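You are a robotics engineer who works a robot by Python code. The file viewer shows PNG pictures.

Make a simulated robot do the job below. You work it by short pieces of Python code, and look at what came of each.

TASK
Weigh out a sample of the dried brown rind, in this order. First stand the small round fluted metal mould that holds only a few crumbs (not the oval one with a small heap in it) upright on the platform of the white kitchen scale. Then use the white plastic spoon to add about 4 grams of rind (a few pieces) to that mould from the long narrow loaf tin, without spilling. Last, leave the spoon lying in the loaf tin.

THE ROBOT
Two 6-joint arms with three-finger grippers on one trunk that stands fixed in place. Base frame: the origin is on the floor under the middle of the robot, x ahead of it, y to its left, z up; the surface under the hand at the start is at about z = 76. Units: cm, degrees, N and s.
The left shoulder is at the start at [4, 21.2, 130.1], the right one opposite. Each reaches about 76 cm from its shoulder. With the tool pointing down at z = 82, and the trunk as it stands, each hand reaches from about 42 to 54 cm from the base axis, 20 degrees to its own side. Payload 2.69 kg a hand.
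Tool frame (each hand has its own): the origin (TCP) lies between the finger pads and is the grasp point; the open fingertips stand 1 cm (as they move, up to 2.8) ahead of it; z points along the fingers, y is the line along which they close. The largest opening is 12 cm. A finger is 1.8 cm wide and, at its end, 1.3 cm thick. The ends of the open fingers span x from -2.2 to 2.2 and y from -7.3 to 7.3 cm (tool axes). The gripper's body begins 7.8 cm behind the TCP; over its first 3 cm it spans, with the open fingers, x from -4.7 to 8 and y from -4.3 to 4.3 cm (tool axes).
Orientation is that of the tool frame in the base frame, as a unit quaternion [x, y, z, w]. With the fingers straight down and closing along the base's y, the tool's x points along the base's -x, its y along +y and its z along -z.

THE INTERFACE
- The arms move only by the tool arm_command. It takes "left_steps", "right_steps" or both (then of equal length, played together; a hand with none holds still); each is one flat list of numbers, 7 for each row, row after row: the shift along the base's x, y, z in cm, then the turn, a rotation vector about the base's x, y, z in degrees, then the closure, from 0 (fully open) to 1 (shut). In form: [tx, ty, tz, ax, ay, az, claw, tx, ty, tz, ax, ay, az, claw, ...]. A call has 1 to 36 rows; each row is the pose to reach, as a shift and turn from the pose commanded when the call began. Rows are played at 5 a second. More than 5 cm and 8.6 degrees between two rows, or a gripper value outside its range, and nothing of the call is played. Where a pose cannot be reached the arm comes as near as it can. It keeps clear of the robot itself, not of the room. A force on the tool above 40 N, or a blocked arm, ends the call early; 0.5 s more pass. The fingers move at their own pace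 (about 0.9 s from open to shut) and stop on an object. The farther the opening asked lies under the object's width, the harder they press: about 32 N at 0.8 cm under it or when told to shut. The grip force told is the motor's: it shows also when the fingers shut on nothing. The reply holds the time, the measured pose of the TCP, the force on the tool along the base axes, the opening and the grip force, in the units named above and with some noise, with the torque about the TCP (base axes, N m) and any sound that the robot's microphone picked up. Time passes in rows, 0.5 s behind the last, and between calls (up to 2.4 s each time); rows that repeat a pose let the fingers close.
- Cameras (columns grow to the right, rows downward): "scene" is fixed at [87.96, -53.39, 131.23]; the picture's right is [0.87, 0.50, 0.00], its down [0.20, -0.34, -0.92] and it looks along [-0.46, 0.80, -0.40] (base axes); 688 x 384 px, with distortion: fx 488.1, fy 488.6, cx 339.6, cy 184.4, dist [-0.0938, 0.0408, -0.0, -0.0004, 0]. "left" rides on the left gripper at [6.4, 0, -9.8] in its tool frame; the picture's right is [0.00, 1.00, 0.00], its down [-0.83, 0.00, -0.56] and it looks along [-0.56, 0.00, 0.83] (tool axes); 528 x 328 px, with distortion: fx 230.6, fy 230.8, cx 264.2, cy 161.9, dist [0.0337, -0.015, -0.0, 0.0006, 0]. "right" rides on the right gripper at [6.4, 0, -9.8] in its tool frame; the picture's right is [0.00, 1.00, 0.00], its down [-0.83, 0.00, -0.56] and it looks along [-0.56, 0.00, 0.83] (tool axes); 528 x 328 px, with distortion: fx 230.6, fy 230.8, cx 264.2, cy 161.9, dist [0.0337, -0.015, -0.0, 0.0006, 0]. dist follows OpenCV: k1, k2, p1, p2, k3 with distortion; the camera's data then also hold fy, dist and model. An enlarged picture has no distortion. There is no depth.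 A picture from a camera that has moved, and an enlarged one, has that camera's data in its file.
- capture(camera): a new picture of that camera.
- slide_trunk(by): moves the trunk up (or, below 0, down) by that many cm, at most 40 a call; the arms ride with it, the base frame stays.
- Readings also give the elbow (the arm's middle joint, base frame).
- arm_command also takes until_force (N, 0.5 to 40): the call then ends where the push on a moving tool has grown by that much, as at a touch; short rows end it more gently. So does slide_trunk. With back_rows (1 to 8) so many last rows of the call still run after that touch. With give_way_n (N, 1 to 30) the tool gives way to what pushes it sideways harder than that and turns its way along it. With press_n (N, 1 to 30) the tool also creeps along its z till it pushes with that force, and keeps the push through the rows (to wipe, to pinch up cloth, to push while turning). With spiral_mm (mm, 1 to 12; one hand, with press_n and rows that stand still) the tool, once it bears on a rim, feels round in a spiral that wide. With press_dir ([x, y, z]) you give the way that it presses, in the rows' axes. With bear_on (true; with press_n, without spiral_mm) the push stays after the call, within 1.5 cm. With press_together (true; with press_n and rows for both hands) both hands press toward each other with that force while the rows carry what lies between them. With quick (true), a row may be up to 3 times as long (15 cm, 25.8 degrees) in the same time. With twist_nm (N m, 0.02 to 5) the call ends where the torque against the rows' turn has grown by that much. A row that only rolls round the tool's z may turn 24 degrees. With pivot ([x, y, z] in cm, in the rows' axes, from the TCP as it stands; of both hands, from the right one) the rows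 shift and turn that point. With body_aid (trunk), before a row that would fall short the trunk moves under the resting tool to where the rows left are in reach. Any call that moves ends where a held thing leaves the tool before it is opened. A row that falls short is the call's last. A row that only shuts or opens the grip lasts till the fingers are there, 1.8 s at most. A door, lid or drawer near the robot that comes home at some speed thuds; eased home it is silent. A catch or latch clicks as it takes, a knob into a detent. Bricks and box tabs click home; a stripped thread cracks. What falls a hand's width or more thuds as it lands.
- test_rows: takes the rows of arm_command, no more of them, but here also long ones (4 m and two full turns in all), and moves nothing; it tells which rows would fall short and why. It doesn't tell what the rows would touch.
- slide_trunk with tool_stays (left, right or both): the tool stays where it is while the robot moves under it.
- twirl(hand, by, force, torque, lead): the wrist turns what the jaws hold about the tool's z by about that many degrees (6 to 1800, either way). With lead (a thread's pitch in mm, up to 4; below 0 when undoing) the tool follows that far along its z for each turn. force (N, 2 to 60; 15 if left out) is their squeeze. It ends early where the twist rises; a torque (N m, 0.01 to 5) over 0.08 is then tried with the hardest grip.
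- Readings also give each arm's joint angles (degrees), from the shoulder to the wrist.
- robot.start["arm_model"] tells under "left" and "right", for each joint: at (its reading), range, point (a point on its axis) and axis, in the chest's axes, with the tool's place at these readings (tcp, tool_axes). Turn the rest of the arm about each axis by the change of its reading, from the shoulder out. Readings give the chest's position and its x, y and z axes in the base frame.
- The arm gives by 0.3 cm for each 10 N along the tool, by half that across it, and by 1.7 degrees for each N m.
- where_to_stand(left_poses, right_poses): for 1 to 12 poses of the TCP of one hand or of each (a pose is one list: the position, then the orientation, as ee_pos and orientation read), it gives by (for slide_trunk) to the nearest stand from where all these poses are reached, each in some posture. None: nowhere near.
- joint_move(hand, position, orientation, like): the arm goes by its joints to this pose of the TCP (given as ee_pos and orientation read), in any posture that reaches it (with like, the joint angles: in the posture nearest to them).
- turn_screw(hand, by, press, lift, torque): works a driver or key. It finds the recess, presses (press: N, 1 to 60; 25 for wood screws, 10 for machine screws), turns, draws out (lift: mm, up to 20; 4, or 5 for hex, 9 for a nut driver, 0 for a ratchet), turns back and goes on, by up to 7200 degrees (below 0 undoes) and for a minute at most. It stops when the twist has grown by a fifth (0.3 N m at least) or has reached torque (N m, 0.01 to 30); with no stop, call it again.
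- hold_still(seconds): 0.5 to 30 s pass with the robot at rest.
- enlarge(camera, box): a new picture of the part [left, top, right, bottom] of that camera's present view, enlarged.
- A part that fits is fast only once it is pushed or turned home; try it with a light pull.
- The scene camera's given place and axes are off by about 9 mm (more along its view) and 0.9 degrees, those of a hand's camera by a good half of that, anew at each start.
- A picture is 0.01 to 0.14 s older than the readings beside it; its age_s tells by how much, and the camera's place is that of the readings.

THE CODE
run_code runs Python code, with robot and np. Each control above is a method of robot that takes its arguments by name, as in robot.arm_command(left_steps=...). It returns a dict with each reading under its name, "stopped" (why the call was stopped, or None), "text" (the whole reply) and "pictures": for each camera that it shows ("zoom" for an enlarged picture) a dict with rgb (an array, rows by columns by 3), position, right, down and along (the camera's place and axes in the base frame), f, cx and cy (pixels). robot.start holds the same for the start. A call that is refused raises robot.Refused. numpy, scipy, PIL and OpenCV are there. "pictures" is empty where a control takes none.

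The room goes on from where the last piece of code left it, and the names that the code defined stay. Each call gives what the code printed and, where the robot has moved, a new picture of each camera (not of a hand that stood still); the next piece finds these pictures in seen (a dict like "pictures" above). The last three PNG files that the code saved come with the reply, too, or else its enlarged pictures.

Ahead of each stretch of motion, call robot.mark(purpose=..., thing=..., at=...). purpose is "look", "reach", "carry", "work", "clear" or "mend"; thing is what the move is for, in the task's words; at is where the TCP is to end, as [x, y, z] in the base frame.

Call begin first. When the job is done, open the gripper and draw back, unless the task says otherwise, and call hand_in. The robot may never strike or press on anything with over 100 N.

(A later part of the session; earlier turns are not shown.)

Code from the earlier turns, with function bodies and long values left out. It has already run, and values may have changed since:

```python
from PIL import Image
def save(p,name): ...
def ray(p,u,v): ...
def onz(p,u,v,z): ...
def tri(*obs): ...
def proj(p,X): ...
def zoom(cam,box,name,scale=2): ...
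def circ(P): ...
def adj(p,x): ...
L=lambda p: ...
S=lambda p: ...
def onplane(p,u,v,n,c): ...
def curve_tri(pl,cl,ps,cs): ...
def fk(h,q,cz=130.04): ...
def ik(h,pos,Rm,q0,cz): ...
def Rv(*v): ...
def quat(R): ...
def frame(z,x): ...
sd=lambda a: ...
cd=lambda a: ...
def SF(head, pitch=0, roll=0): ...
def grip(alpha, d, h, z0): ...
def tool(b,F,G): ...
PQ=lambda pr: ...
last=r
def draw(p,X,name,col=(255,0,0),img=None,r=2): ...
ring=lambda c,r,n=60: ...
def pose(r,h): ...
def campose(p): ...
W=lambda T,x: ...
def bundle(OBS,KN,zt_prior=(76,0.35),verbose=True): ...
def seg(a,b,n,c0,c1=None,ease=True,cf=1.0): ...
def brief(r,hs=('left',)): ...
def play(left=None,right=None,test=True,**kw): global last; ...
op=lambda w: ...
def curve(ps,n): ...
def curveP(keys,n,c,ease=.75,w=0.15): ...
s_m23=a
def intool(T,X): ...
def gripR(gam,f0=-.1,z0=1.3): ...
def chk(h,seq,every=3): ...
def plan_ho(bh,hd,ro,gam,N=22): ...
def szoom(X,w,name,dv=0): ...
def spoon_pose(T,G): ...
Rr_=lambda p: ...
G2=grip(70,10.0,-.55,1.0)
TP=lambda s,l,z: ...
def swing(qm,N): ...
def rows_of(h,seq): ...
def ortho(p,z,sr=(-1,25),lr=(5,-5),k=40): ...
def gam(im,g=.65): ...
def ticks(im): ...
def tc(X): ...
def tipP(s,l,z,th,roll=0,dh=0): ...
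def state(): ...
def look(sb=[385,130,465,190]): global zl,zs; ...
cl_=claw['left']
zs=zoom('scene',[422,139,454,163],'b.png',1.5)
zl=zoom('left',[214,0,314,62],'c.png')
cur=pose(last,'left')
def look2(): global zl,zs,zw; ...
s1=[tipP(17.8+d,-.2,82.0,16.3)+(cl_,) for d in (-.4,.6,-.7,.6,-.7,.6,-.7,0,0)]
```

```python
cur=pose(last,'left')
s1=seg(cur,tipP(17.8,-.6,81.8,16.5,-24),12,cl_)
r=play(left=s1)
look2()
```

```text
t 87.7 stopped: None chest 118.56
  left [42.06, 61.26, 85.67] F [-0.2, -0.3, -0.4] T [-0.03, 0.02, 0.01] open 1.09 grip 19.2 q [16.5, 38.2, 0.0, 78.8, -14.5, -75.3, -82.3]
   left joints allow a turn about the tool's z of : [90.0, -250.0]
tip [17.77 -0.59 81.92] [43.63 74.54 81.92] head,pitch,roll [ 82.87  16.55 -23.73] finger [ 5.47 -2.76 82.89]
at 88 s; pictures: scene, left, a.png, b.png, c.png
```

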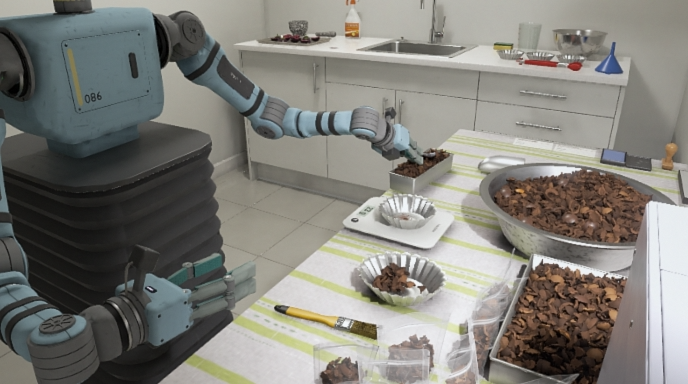

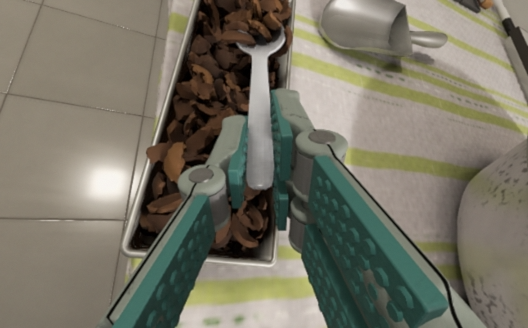

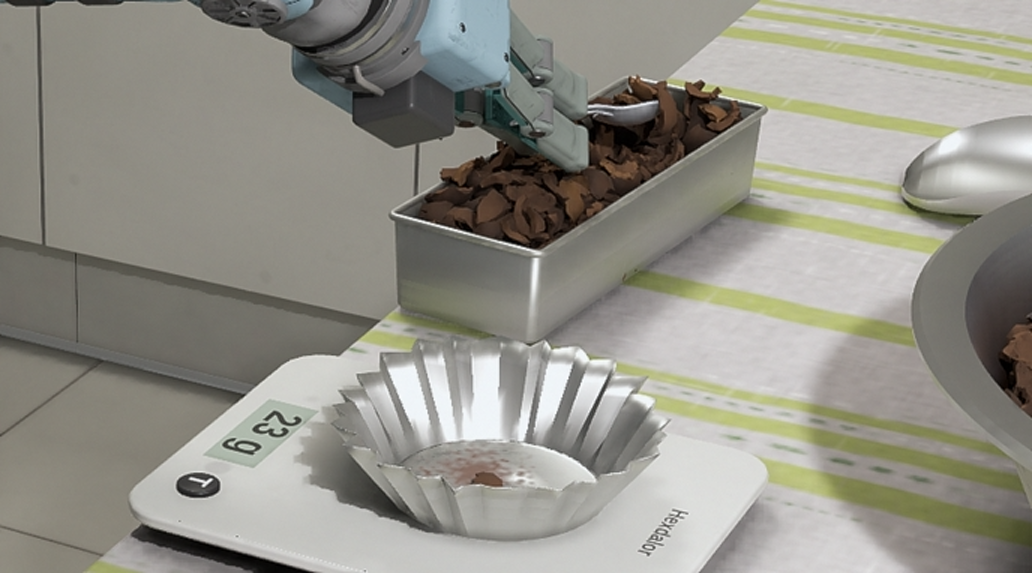

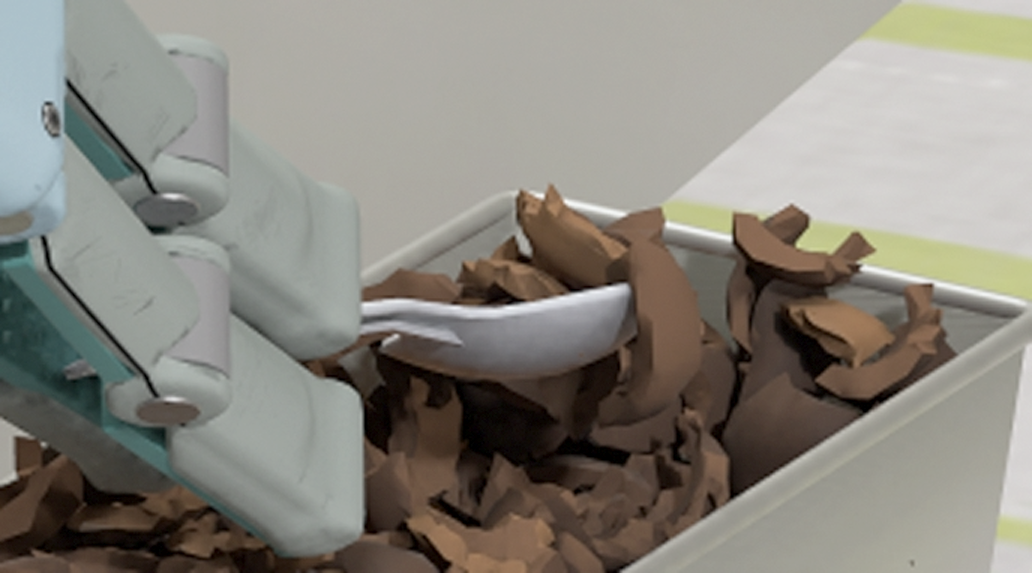

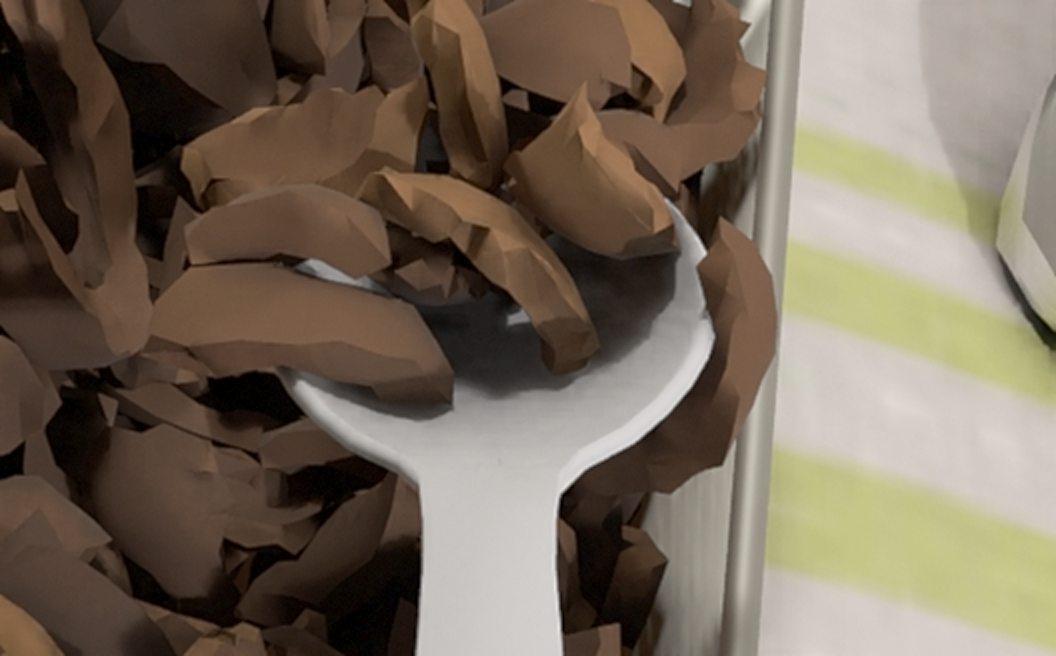

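```python
mt=[(428,172),(474,156),(511,153),(566,152),(615,160),(660,167),(696,181),(731,200),(741,221),(758,250),(747,287),(676,316),(634,322),(586,323),(548,323),(512,324),(424,296),(384,280),(374,232),(381,213),(402,198)]
for z in (81.3,81.5): print(circ([onz(S(s_m23),u,v,z) for u,v in mt]))
MC=np.array([50.0,40.0])
BP=lambda x,y,z,hd,th,ro=0:tool([x,y,z],SF(hd,th,ro),G2)
for hd in (70,60,50,35,20):
    q=np.array(last['left_joint angles'])
    for z,th,ro in ((85,16,-8),(81.5,28,-8),(81.5,50,0),(81.5,60,0),(81.5,35,35),(81.5,30,-50),(81.5,30,-100)):
        g=BP(50,40,z,hd,th,ro);q_,e,pts=ik('left',g[0],g[1],q,118.56);print(hd,(z,th,ro),q_.round(0),round(e,1),pts[3].round(0))
```

```text
(array([49.84, 40.35]), np.float64(6.76), np.float64(0.23))
(array([49.99, 39.98]), np.float64(6.74), np.float64(0.23))
70 (85, 16, -8) [  21.  -15.    0.   95.  -63.  -87. -115.] 0.0 [17. 14. 93.]
70 (81.5, 28, -8) [  25.   -7.    0.   95.  -46.  -97. -117.] 0.0 [19. 17. 93.]
70 (81.5, 50, 0) [  38.    8.    0.   88.  -15. -115. -122.] 1.4 [24. 25. 97.]
70 (81.5, 60, 0) [  45.   17.    0.   78.    4. -115. -119.] 2.4 [ 26.  30. 100.]
70 (81.5, 35, 35) [  36.   -6.    0.   79.  -48. -109. -155.] 0.0 [24. 18. 97.]
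70 (81.5, 30, -50) [ 15.  -6.   0. 106. -41. -85. -79.] 0.0 [14. 18. 91.]
70 (81.5, 30, -100) [  7. -11.   0. 104. -58. -63. -22.] 0.0 [10. 16. 90.]
60 (85, 16, -8) [  12.  -12.    0.  108.  -54.  -82. -127.] 0.0 [13. 15. 91.]
60 (81.5, 28, -8) [  18.   -4.    0.  107.  -38.  -95. -127.] 0.0 [16. 19. 92.]
60 (81.5, 50, 0) [  33.   11.    0.   96.   -8. -115. -130.] 1.5 [22. 27. 96.]
60 (81.5, 60, 0) [  40.   20.    0.   86.   11. -115. -126.] 2.6 [24. 31. 99.]
60 (81.5, 35, 35) [  29.   -5.    0.   93.  -46. -107. -167.] 0.0 [21. 19. 94.]
60 (81.5, 30, -50) [  9.  -0.   0. 116. -29. -84. -86.] 0.0 [11. 21. 90.]
60 (81.5, 30, -100) [ -0.  -5.   0. 113. -44. -59. -31.] 0.0 [ 7. 19. 89.]
50 (85, 16, -8) [   5.   -6.    0.  118.  -42.  -80. -135.] 0.0 [10. 18. 90.]
50 (81.5, 28, -8) [  12.    2.    0.  115.  -27.  -95. -134.] 0.0 [13. 22. 90.]
50 (81.5, 50, 0) [  29.   17.    0.  103.    1. -115. -136.] 1.4 [20. 30. 96.]
50 (81.5, 60, 0) [  36.   24.    0.   91.   18. -115. -133.] 2.4 [22. 33. 99.]
50 (81.5, 35, 35) [  23.   -2.    0.  102.  -40. -104. -172.] 1.4 [18. 20. 93.]
50 (81.5, 30, -50) [  4.  10.   0. 122. -14. -83. -89.] 0.0 [ 9. 26. 90.]
50 (81.5, 30, -100) [ -6.   6.   0. 120. -28. -57. -35.] 0.0 [ 3. 24. 89.]
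35 (85, 16, -8) [  -4.   12.    0.  128.  -18.  -79. -137.] 0.0 [ 5. 27. 90.]
35 (81.5, 28, -8) [   4.   18.    0.  124.   -5.  -92. -136.] 0.0 [ 9. 30. 91.]
35 (81.5, 50, 0) [  26.   25.    0.  107.   16. -115. -144.] 0.5 [18. 34. 96.]
35 (81.5, 60, 0) [  34.   29.    0.   95.   26. -115. -145.] 1.8 [20. 35. 99.]
35 (81.5, 35, 35) [  12.   17.    0.  120.   -8. -103. -172.] 3.3 [12. 30. 92.]
35 (81.5, 30, -50) [ -5.  31.   0. 126.   9. -74. -86.] 0.0 [ 4. 36. 93.]
35 (81.5, 30, -100) [-16.  28.   0. 123.  -8. -48. -31.] 0.0 [-0. 35. 93.]
20 (85, 16, -8) [ -15.   39.    0.  130.    3.  -66. -127.] 0.0 [ 1. 40. 96.]
20 (81.5, 28, -8) [  -5.   40.    0.  125.   17.  -78. -133.] 0.0 [ 5. 40. 96.]
20 (81.5, 50, 0) [  23.   34.    0.  108.   30. -111. -153.] 0.0 [16. 38. 97.]
20 (81.5, 60, 0) [  33.   33.    0.   95.   32. -115. -158.] 1.0 [20. 37. 99.]
20 (81.5, 35, 35) [   1.   35.    0.  126.   11.  -92. -172.] 2.8 [ 7. 38. 95.]
20 (81.5, 30, -50) [-16.  55.   0. 122.  27. -51. -84.] 0.0 [  2.  45. 102.]
20 (81.5, 30, -100) [-25.  51.   0. 118.   1. -26. -20.] 0.0 [ -1.  44. 101.]
at 88 s; pictures: none, as the robot has not moved
```

```python
cur=pose(last,'left')
up=tipP(17.0,-.2,84.3,15,-10)
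keys=[up,BP(41.9,62,85.2,70,15,-10),BP(44.6,52.5,85.2,57,15,-10),BP(50,40.3,85,48,15,-10)]
tst=seg(cur,up,3,cl_)+curveP(keys,15,cl_)+[BP(50,40,81.5,48,26,ro)+(cl_,) for ro in (-10,-40,-70,-100,-130)]
t=robot.test_rows(left_steps=rows_of('left',tst))['text'];print(t)
robot.mark(purpose='carry',thing='dried brown rind on the spoon',at=keys[-1][0].tolist())
r=play(left=seg(cur,up,10,cl_))
look2()
```

```text
every row is in reach
t 90.5 stopped: None chest 118.56
  left [41.66, 60.46, 87.74] F [0.4, 0.2, -0.3] T [-0.05, 0.02, 0.03] open 1.09 grip 18.9 q [20.3, 36.4, 0.0, 80.4, -17.9, -84.1, -98.2]
   left joints allow a turn about the tool's z of : [70.0, -270.0]
tip [17.04 -0.19 84.42] [43.14 73.87 84.42] head,pitch,roll [83.53 14.81 -9.7 ] finger [ 4.62 -1.82 84.57]
at 90 s; pictures: scene, left, a.png, b.png, c.png
```

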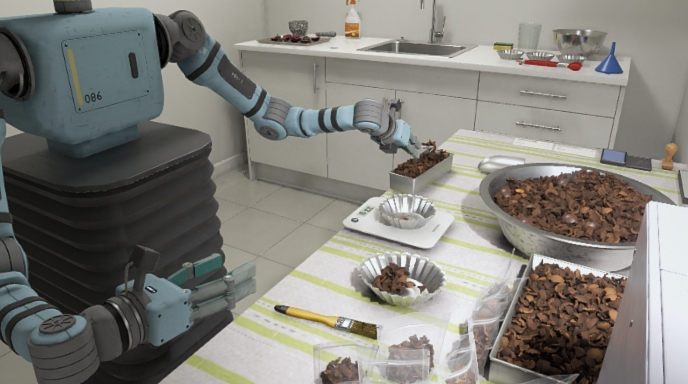

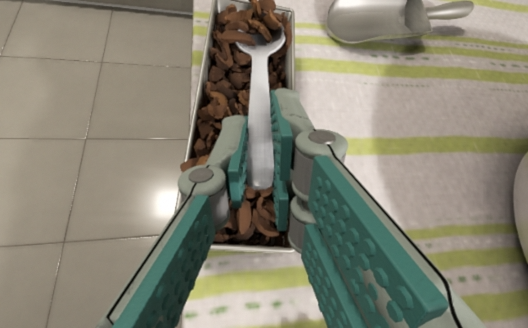

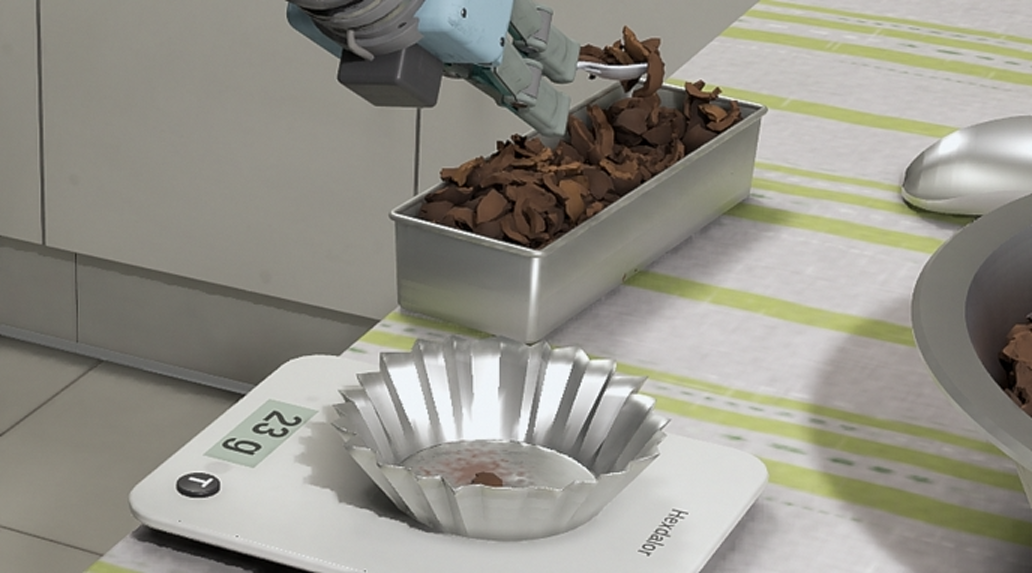

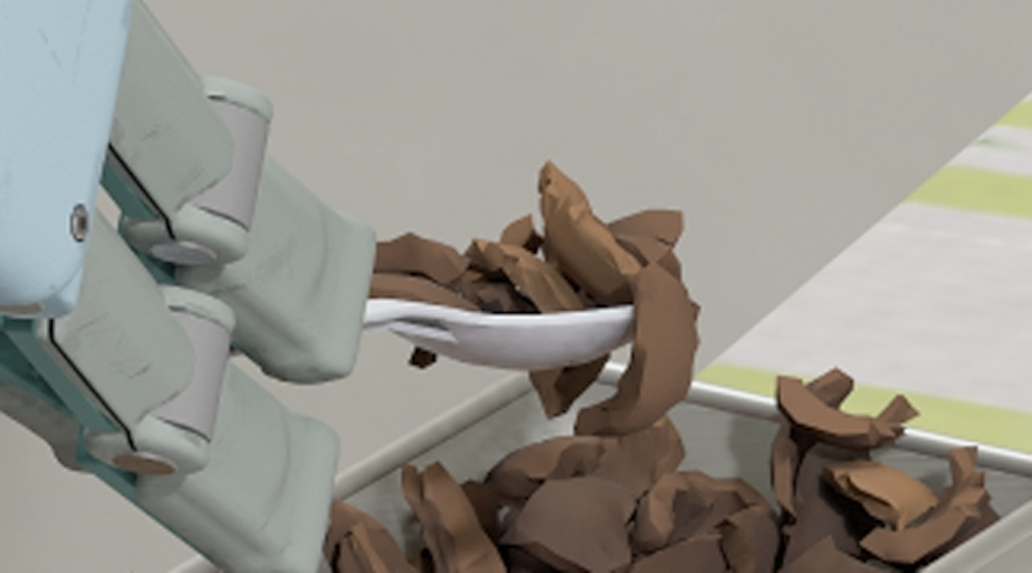

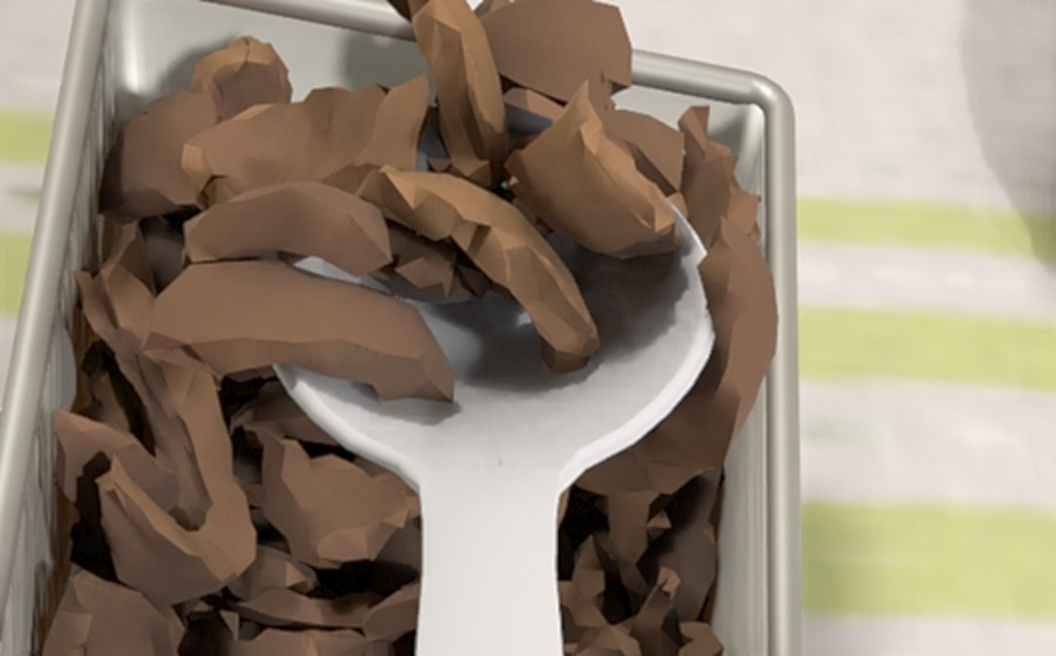

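```python
cur=pose(last,'left')
keys=[cur,BP(41.7,62,85.2,70,15,-10),BP(44.6,52.5,85.2,57,15,-10),BP(49.3,42.2,85,49,15,-10),BP(50.2,40.0,84.2,48,16,-10),BP(50.2,39.8,82.5,48,19,-10)]
s1=curveP(keys,32,cl_,ease=.9);chk('left',s1,8)
robot.mark(purpose='carry',thing='dried brown rind on the spoon',at=keys[-1][0].tolist())
r=play(left=s1)
def look3():
    global zl,zs,zw
    zl=zoom('left',[174,0,354,112],'c.png');zs=zoom('scene',[352,178,448,232],'b.png',1.5);zw=zoom('scene',[335,135,485,250],'a.png',1.5)
    Image.fromarray(gam(zl['rgb'],.85)).save('c.png');state()
look3()
```

```text
left 0 [41.55 60.3  87.74] [ 20.  36.   0.  81. -18. -84. -98.] 0.0 [15. 39. 97.]
left 8 [38.55 54.77 87.82] [  5.  39.   0. 103. -14. -90. -97.] 0.0 [ 9. 39. 96.]
left 16 [38.74 44.32 87.83] [  -2.   26.    0.  121.  -21.  -89. -111.] 0.0 [ 6. 34. 92.]
left 24 [42.12 34.77 87.66] [   2.    2.    0.  121.  -35.  -81. -130.] 0.0 [ 8. 22. 89.]
left 31 [43.26 32.04 85.87] [   4.   -3.    0.  117.  -35.  -80. -132.] 0.0 [ 9. 20. 90.]
max step [1.42 2.31]
t 97.1 stopped: None chest 118.56
  left [43.19, 32.04, 85.97] F [-0.1, -0.3, 0.2] T [-0.02, -0.05, -0.02] open 1.09 grip 19.4 q [4.2, -2.6, 0.0, 117.4, -34.9, -80.5, -132.5]
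   left joints allow a turn about the tool's z of : [40.0, -300.0]
tip [-13.7  -12.86  81.59] [52.02 41.83 81.59] head,pitch,roll [ 47.74  19.34 -10.13] finger [-24.7   -6.97  82.74]
at 97 s; pictures: scene, left, b.png, a.png, c.png
```

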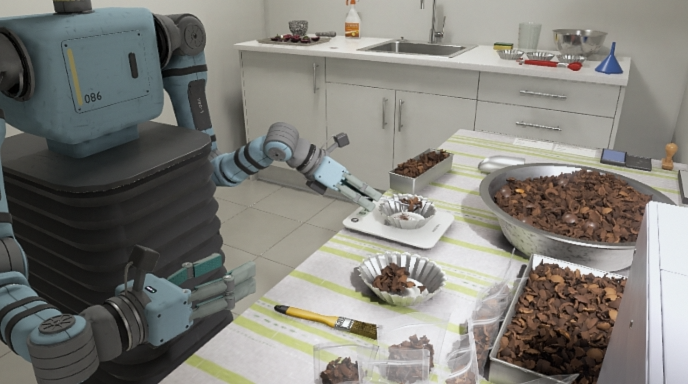

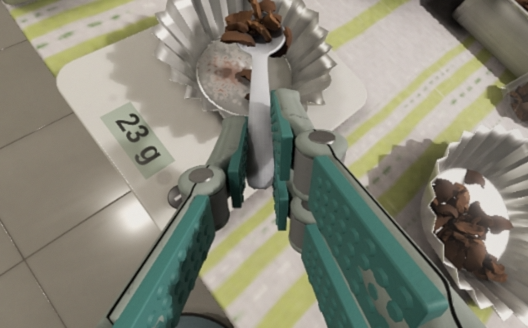

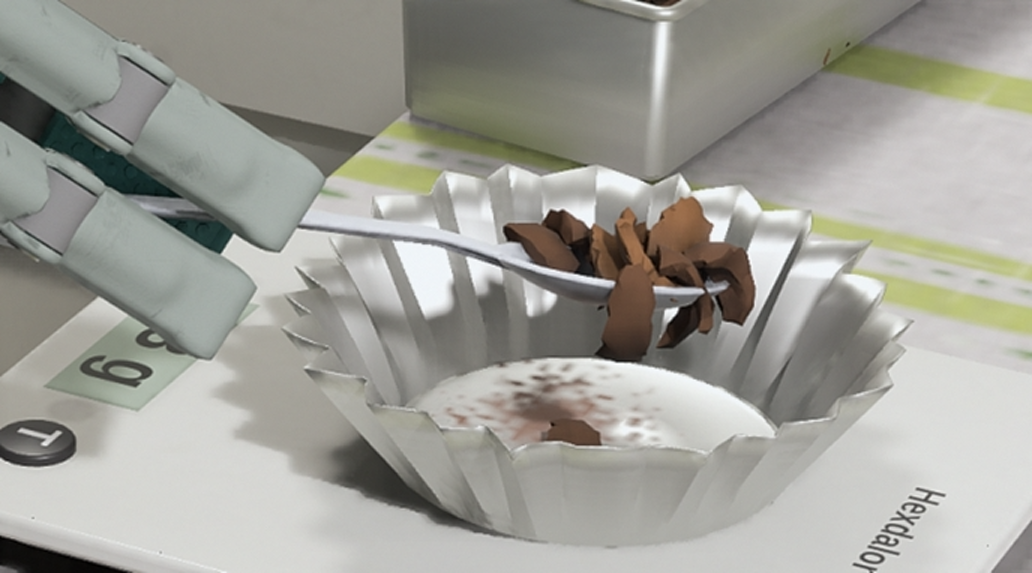

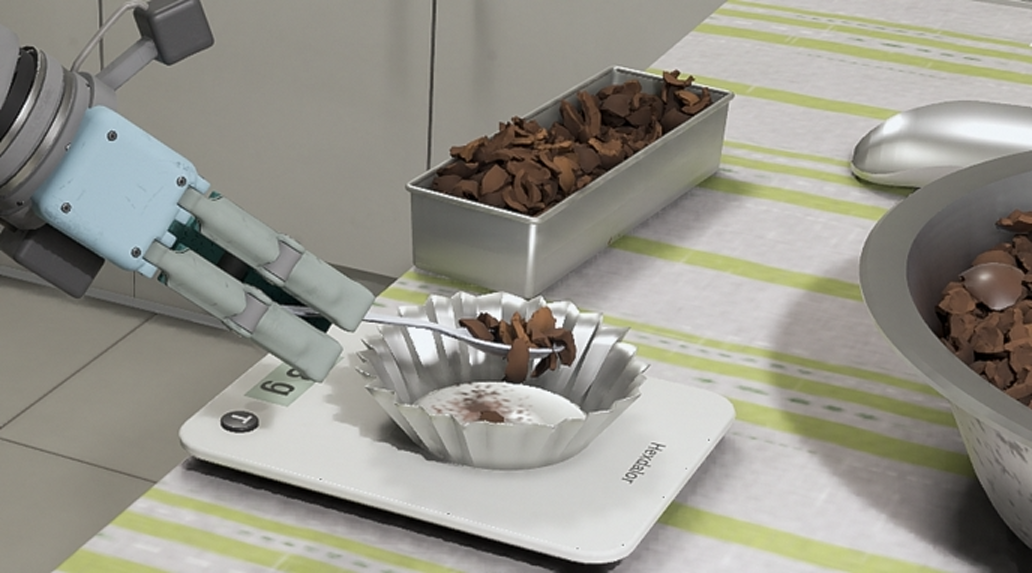

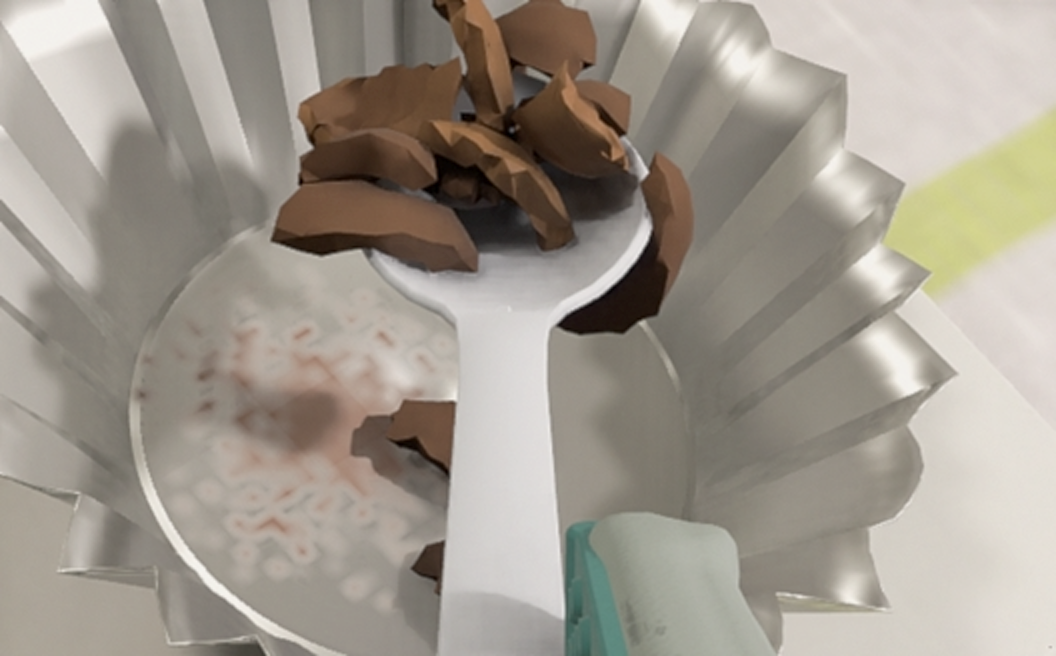

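```python
cur=pose(last,'left')
g=BP(49.2,39.6,81.9,48,32,8)
robot.mark(purpose='work',thing='dried brown rind into the mould',at=g[0].tolist())
r=play(left=seg(cur,g,12,cl_))
def look3():
    global zl,zs,zw
    zl=zoom('left',[174,0,354,112],'c.png');zs=zoom('scene',[352,178,448,232],'b.png',1.5)
    Image.fromarray(gam(zl['rgb'],.85)).save('c.png');state()
look3()
```

```text
t 99.8 stopped: None chest 118.56
  left [42.84, 32.59, 87.36] F [-0.2, 0.6, 0.5] T [0.02, 0.03, 0.02] open 1.09 grip 19.3 q [15.7, 1.5, 0.0, 115.3, -28.8, -103.3, -152.1]
   left joints allow a turn about the tool's z of : [20.0, -320.0]
tip [-14.24 -11.74  80.24] [50.85 41.43 80.24] head,pitch,roll [47.98 31.81  7.64] finger [-24.39  -5.29  83.75]
at 100 s; pictures: scene, left, b.png, c.png
```

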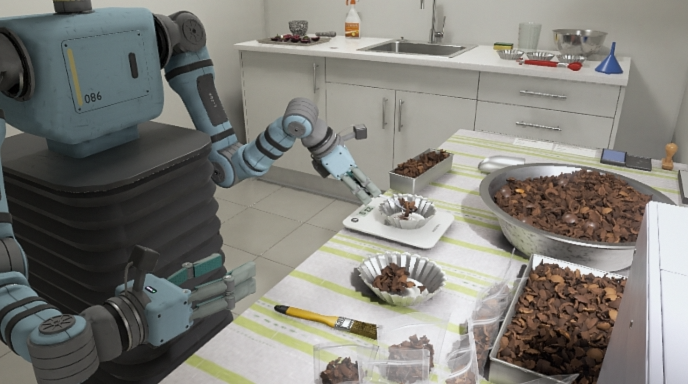

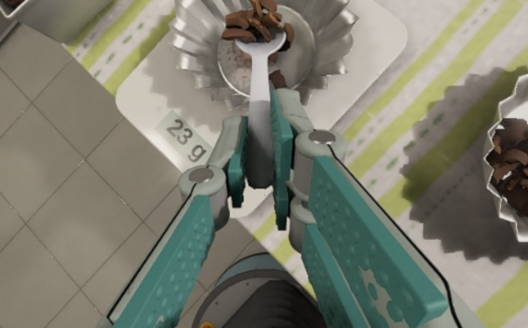

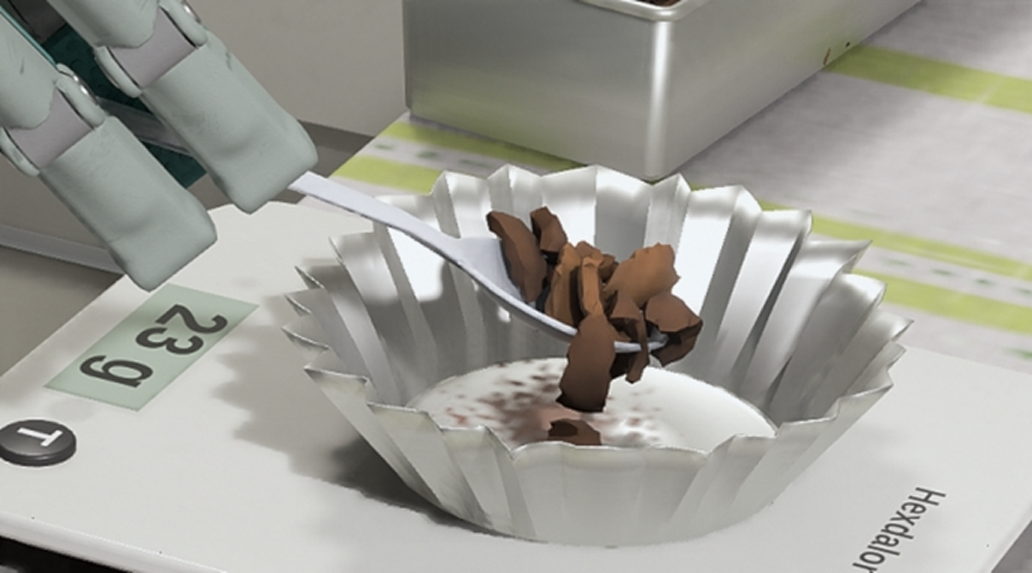

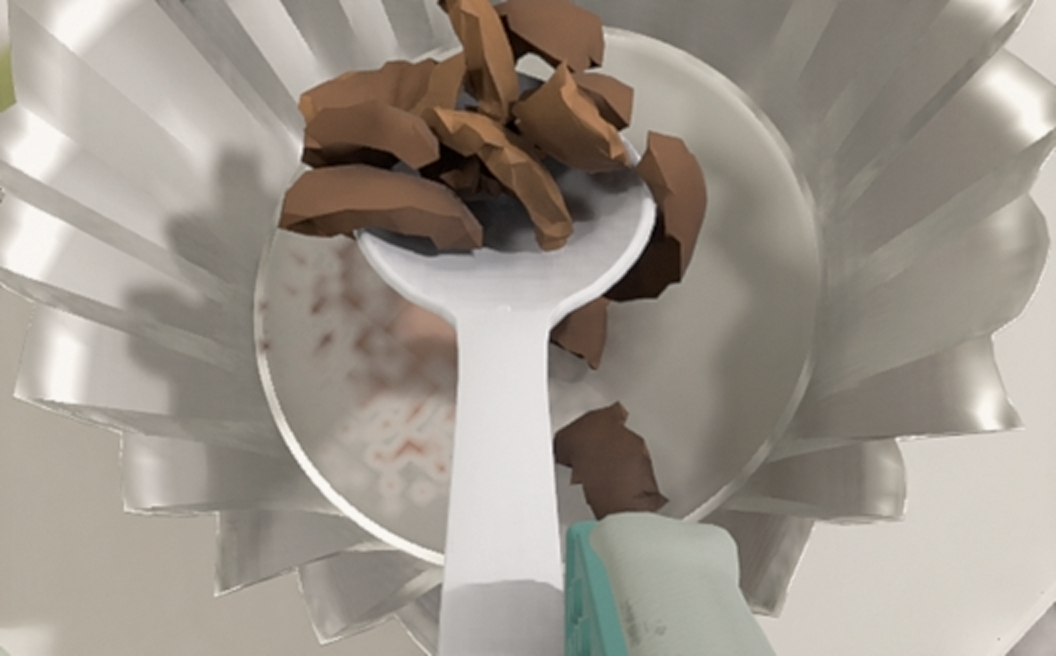

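```python
cur=pose(last,'left')
for hd,th,ro in ((48,39,14),(48,42,20),(55,38,28),(60,36,36),(48,46,0),(48,52,-20),(48,56,-40)):
    g=BP(49.2,39.6,82,hd,th,ro);q_,e,_=ik('left',g[0],g[1],last['left_joint angles'],118.56);print(hd,th,ro,q_.round(0),round(e,1),robot.test_rows(left_steps=rows_of('left',[g+(cl_,)]))['text'][:110])
g=BP(49.2,39.6,82.0,50,38,17)
r=play(left=seg(cur,g,8,cl_))
look3()
```

```text
48 39 14 [  23.    6.    0.  111.  -23. -114. -158.] 0.0 every row is in reach
48 42 20 [  25.    6.    0.  108.  -23. -115. -164.] 0.4 left hand would fall short: row 1 (row 1: joint 5 at its end (1 is at the shoulder); short by 0.3 cm and 2.0 d
55 38 28 [  27.   -2.    0.  102.  -38. -112. -168.] 0.0 every row is in reach
60 36 36 [  29.   -6.    0.   95.  -47. -109. -170.] 0.0 every row is in reach
48 46 0 [  25.   15.    0.  110.   -4. -115. -138.] 1.2 left hand would fall short: row 1 (row 1: joint 5 at its end (1 is at the shoulder); short by 1.0 cm and 5.0 d
48 52 -20 [  27.   25.    0.  109.   17. -115. -112.] 0.7 left hand would fall short: row 1 (row 1: joint 5 at its end (1 is at the shoulder); short by 1.9 cm and 16.0 
48 56 -40 [  27.   29.    0.  109.   26. -112.  -89.] 0.0 every row is in reach
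t 102.0 stopped: None chest 118.56
  left [43.64, 33.04, 88.58] F [0.6, -0.3, -0.4] T [0.02, 0.01, -0.01] open 1.09 grip 19.5 q [23.6, 2.9, 0.0, 109.2, -28.1, -112.0, -160.8]
   left joints allow a turn about the tool's z of : [10.0, -330.0]
tip [-14.2  -11.75  80.23] [50.86 41.47 80.23] head,pitch,roll [49.76 37.89 17.22] finger [-23.89  -5.37  84.95]
at 102 s; pictures: scene, left, b.png, c.png
```

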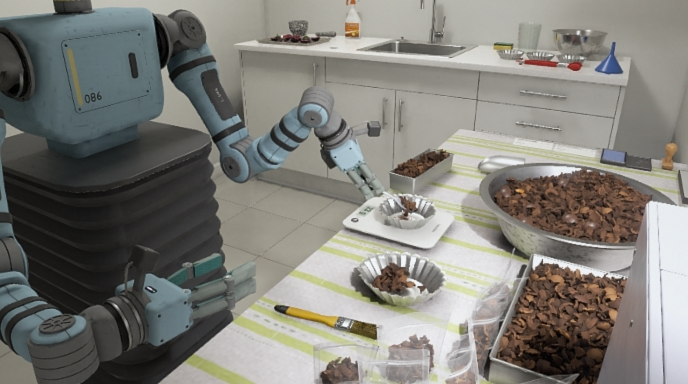

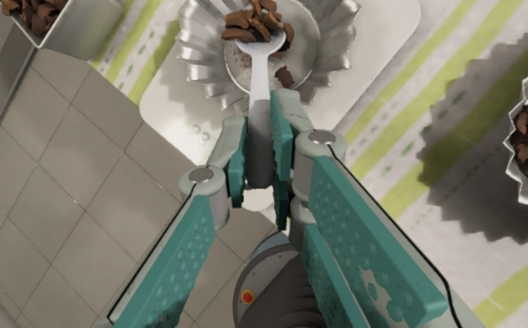

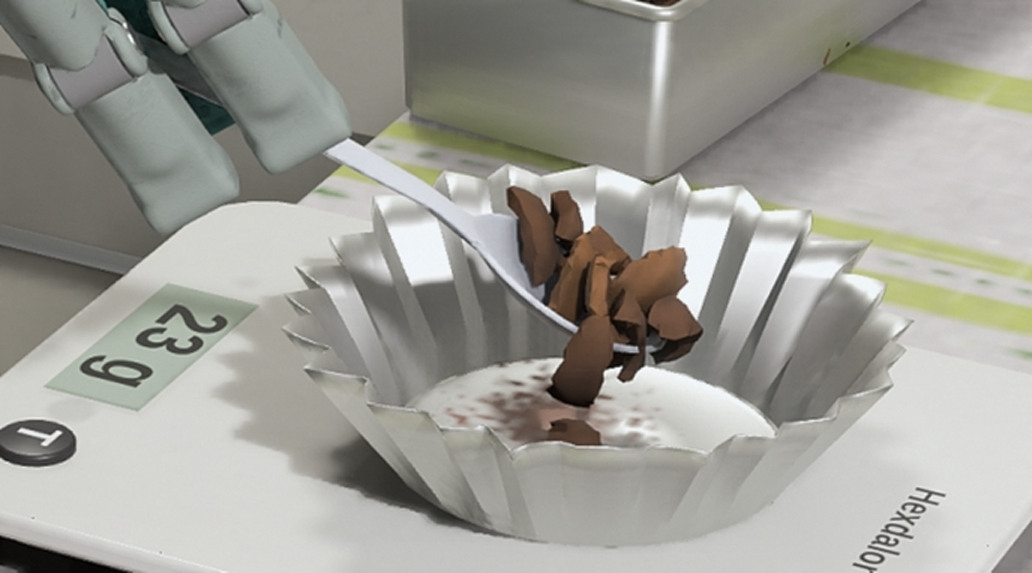

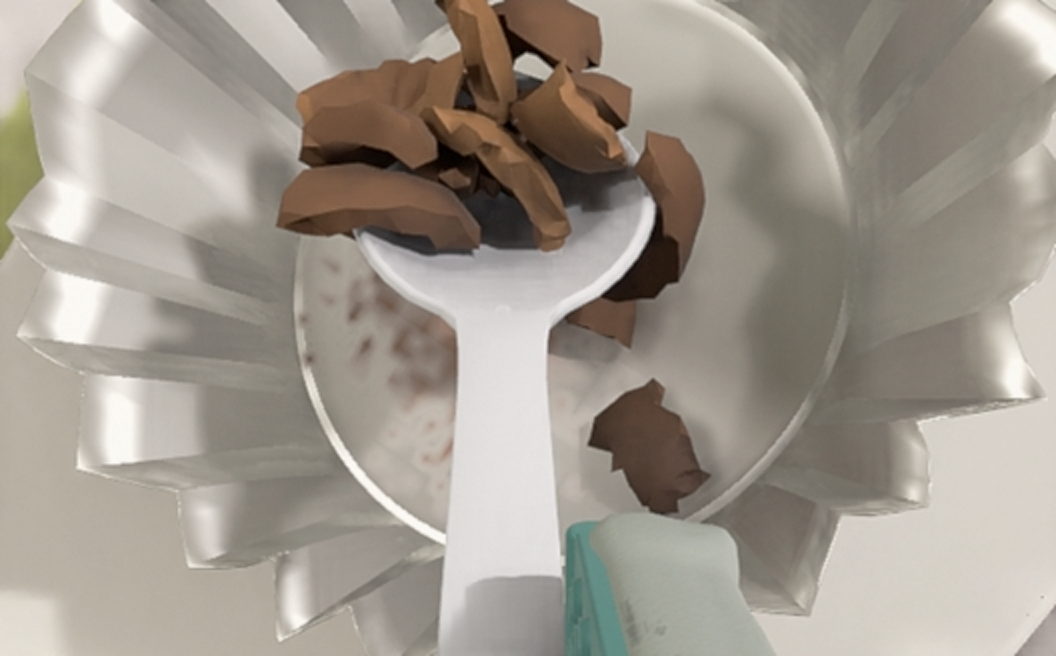

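```python
T=pose(last,'left');o,F=spoon_pose(T,G2)
HP={}
for nm,a_,b_ in [('10bot',(549,393),(607,299)),('10bot2',(588,405),(660,296)),('10top',(597,315),(650,133)),('9bot',(628,381),(628,120)),('8',(703,331),(590,15)),('7',(683,250),(470,0))]:
    X,e=tri((S(zs),*a_),(L(zl),*b_));HP[nm]=F.T@(X-o);print(nm,X,HP[nm],e)
F1=SF(57,35,31)
print({k:(F1@v).round(2) for k,v in HP.items()})
low=min((F1@HP[k])[2] for k in ('10bot','10bot2'))
zb=float(np.clip(77.85-low,80.6,81.8));print(zb)
g=BP(49.2,39.8,zb,57,35,31)
r=play(left=seg(T,g,12,cl_),until_force=3)
look3()
```

```text
10bot [49.52 38.77 79.67] [ 0.98 -1.35 -1.9 ] [0.01, 0.01]
10bot2 [50.24 38.44 79.58] [ 1.2  -2.06 -1.62] [0.34, 0.34]
10top [50.69 38.53 81.97] [ 0.02 -1.71  0.48] [0.07, 0.07]
9bot [51.16 39.61 80.11] [ 2.05 -1.61 -0.36] [0.2, 0.2]
8 [52.   40.8  80.78] [ 2.79 -1.07  0.96] [0.16, 0.16]
7 [51.03 41.59 82.05] [1.99 0.42 1.53] [0.29, 0.29]
{'10bot': array([-0.14, -0.54, -2.46]), '10bot2': array([ 0.55, -0.86, -2.69]), '10top': array([ 1.3 , -1.14, -0.4 ]), '9bot': array([ 1.56,  0.21, -2.11]), '8': array([ 2.51,  1.27, -1.38]), '7': array([1.73, 1.87, 0.11])}
80.6
t 104.7 stopped: None chest 118.56
  left [44.07, 32.3, 86.72] F [-0.6, 0.4, 0.5] T [-0.01, 0.0, 0.0] open 1.09 grip 19.1 q [24.5, -4.3, 0.0, 98.8, -43.0, -105.8, -166.2]
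   left joints allow a turn about the tool's z of : [0.0, -330.0]
tip [-13.85 -11.26  78.9 ] [50.42 41.87 78.9 ] head,pitch,roll [57.04 35.1  30.8 ] finger [-24.07  -5.38  83.13]
at 105 s; pictures: scene, left, b.png, c.png
```

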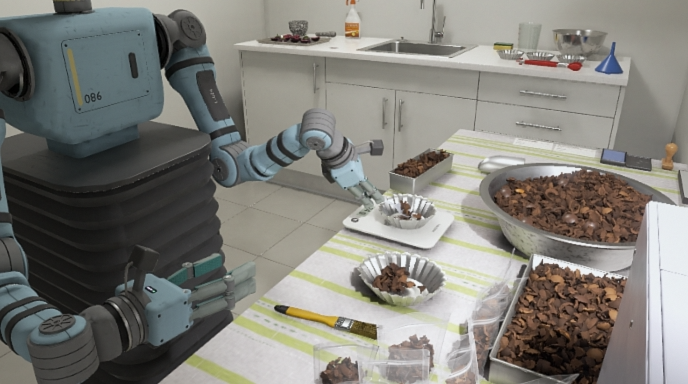

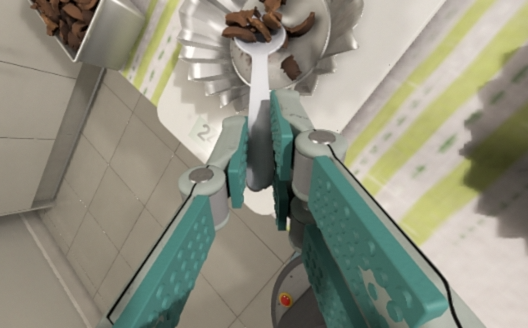

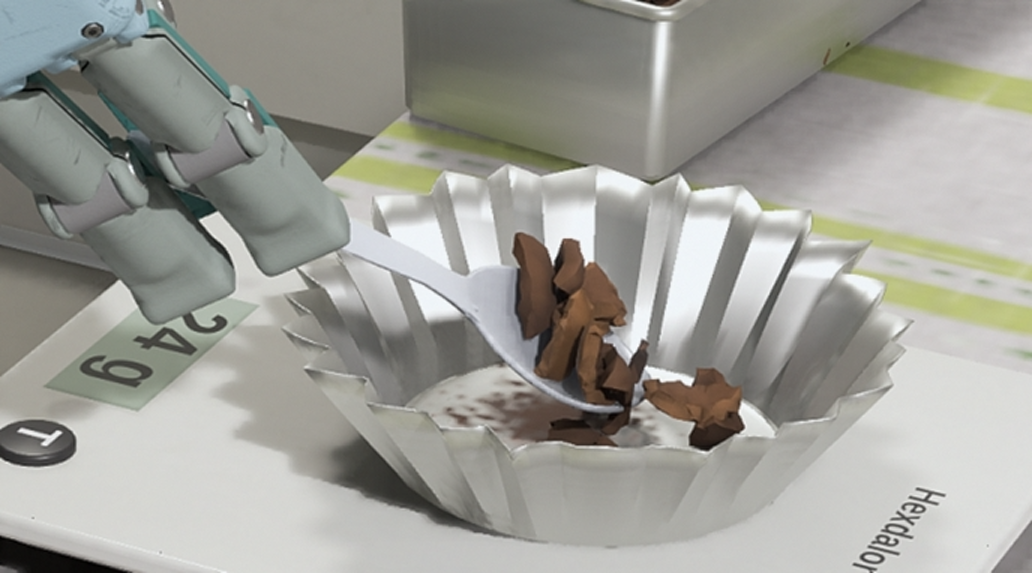

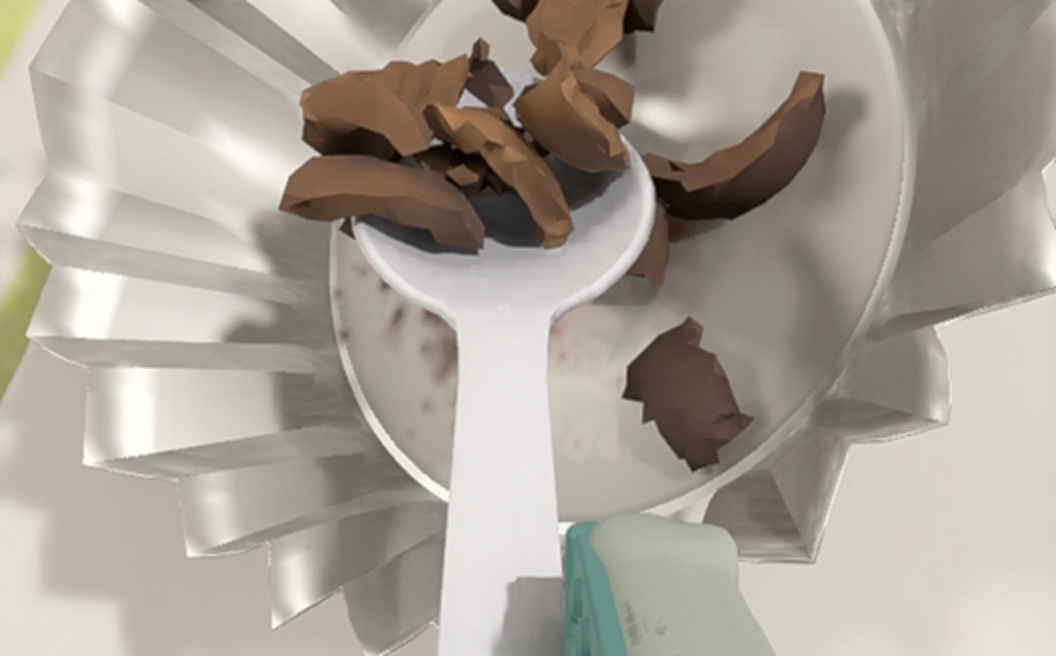

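```python
r=robot.hold_still(seconds=1.0);last=r;brief(r)
look3()
zz=zoom('scene',[393,196,425,222],'a.png',1.5);Image.fromarray(gam(zz['rgb'],.7)).save('a.png')
```

```text
t 106.2 stopped: None chest 118.56
  left [44.07, 32.29, 86.73] F [0.1, -0.2, -0.7] T [0.0, 0.01, 0.01] open 1.09 grip 19.4 q [24.5, -4.3, 0.0, 98.9, -42.9, -105.8, -166.2]
   left_mean force : [0.24, 0.13, -0.05]
   right_mean force : [-0.02, -0.15, 0.2]
tip [-13.87 -11.25  78.89] [50.4  41.86 78.89] head,pitch,roll [57.12 35.18 30.88] finger [-24.08  -5.37  83.15]
at 106 s; pictures: scene, b.png, c.png, a.png
```

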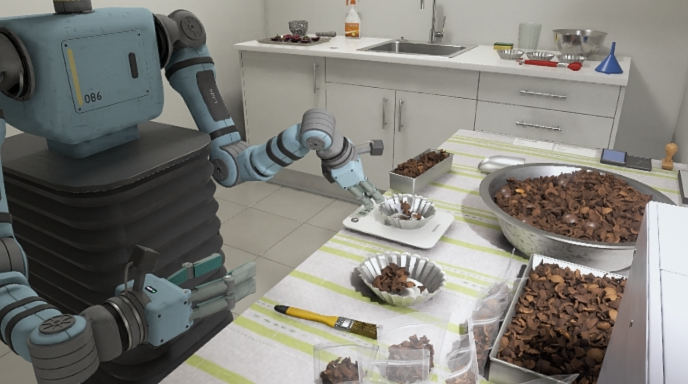

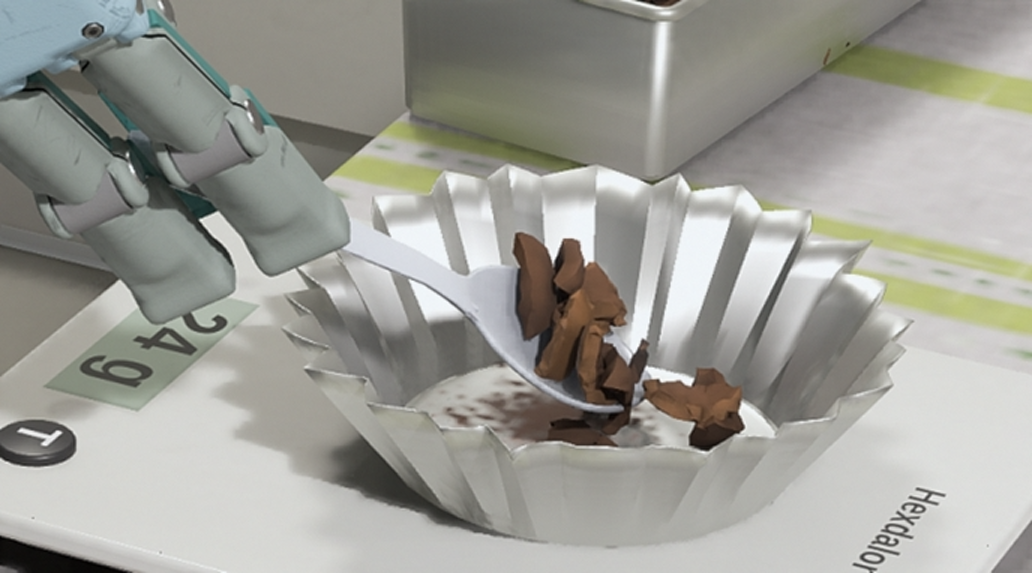

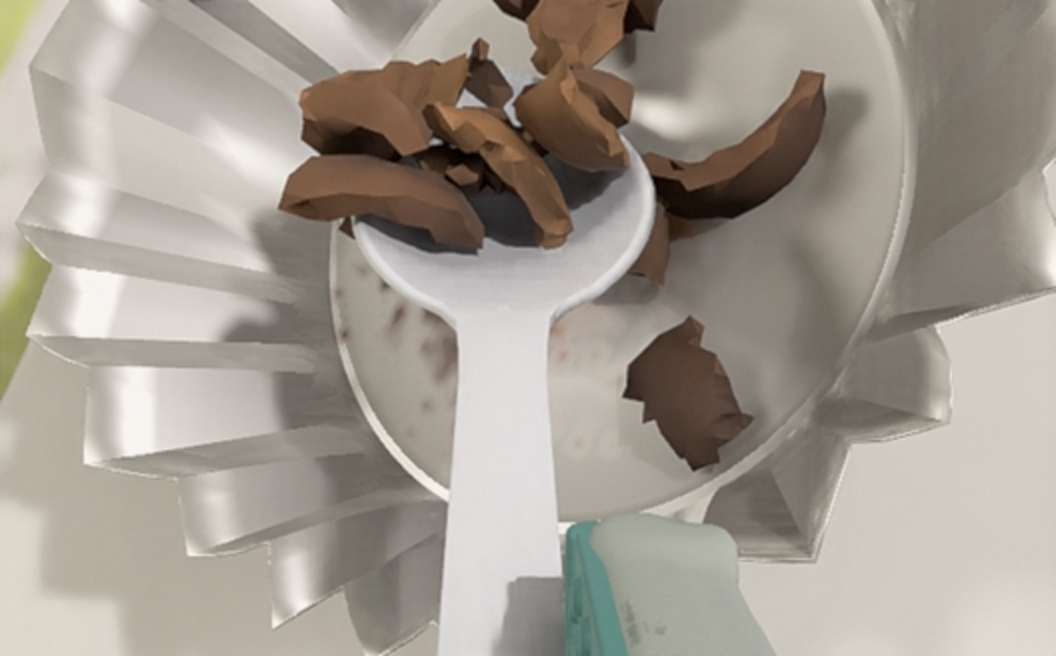

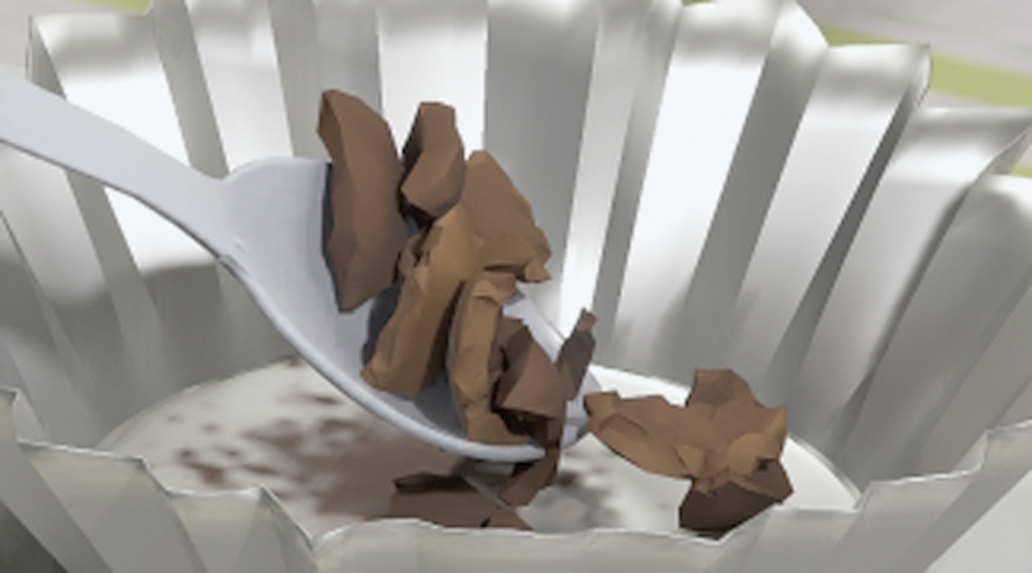

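```python
cur=pose(last,'left')
g=BP(49.9,39.2,81.9,46,35,-38)
s1=curveP([cur,BP(49.3,39.6,81.7,52,35,8),g],20,cl_,ease=.6);chk('left',s1,7)
robot.mark(purpose='work',thing='dried brown rind into the mould',at=g[0].tolist())
r=play(left=s1)
look3()
```

```text
left 0 [44.03 32.31 86.83] [  24.   -4.    0.  100.  -42. -106. -165.] 0.0 [19. 19. 93.]
left 7 [43.69 32.47 87.83] [  20.    2.    0.  111.  -27. -108. -148.] 0.0 [17. 22. 92.]
left 14 [43.69 32.58 88.02] [  13.   11.    0.  120.   -9. -102. -116.] 0.0 [13. 27. 91.]
left 19 [43.7  32.6  88.04] [   9.   15.    0.  123.   -4.  -96. -101.] 0.0 [11. 29. 91.]
max step [0.2  4.11]
t 110.6 stopped: None chest 118.56
  left [43.74, 32.55, 88.05] F [0.3, -0.8, 0.0] T [0.01, 0.03, -0.04] open 1.09 grip 19.0 q [9.6, 14.9, 0.0, 122.9, -3.9, -96.4, -101.6]
   left joints allow a turn about the tool's z of : [70.0, -270.0]
tip [-14.68 -12.58  80.23] [51.63 40.89 80.23] head,pitch,roll [ 45.88  35.04 -38.05] finger [-25.11  -8.16  85.56]
at 111 s; pictures: scene, left, b.png, c.png
```

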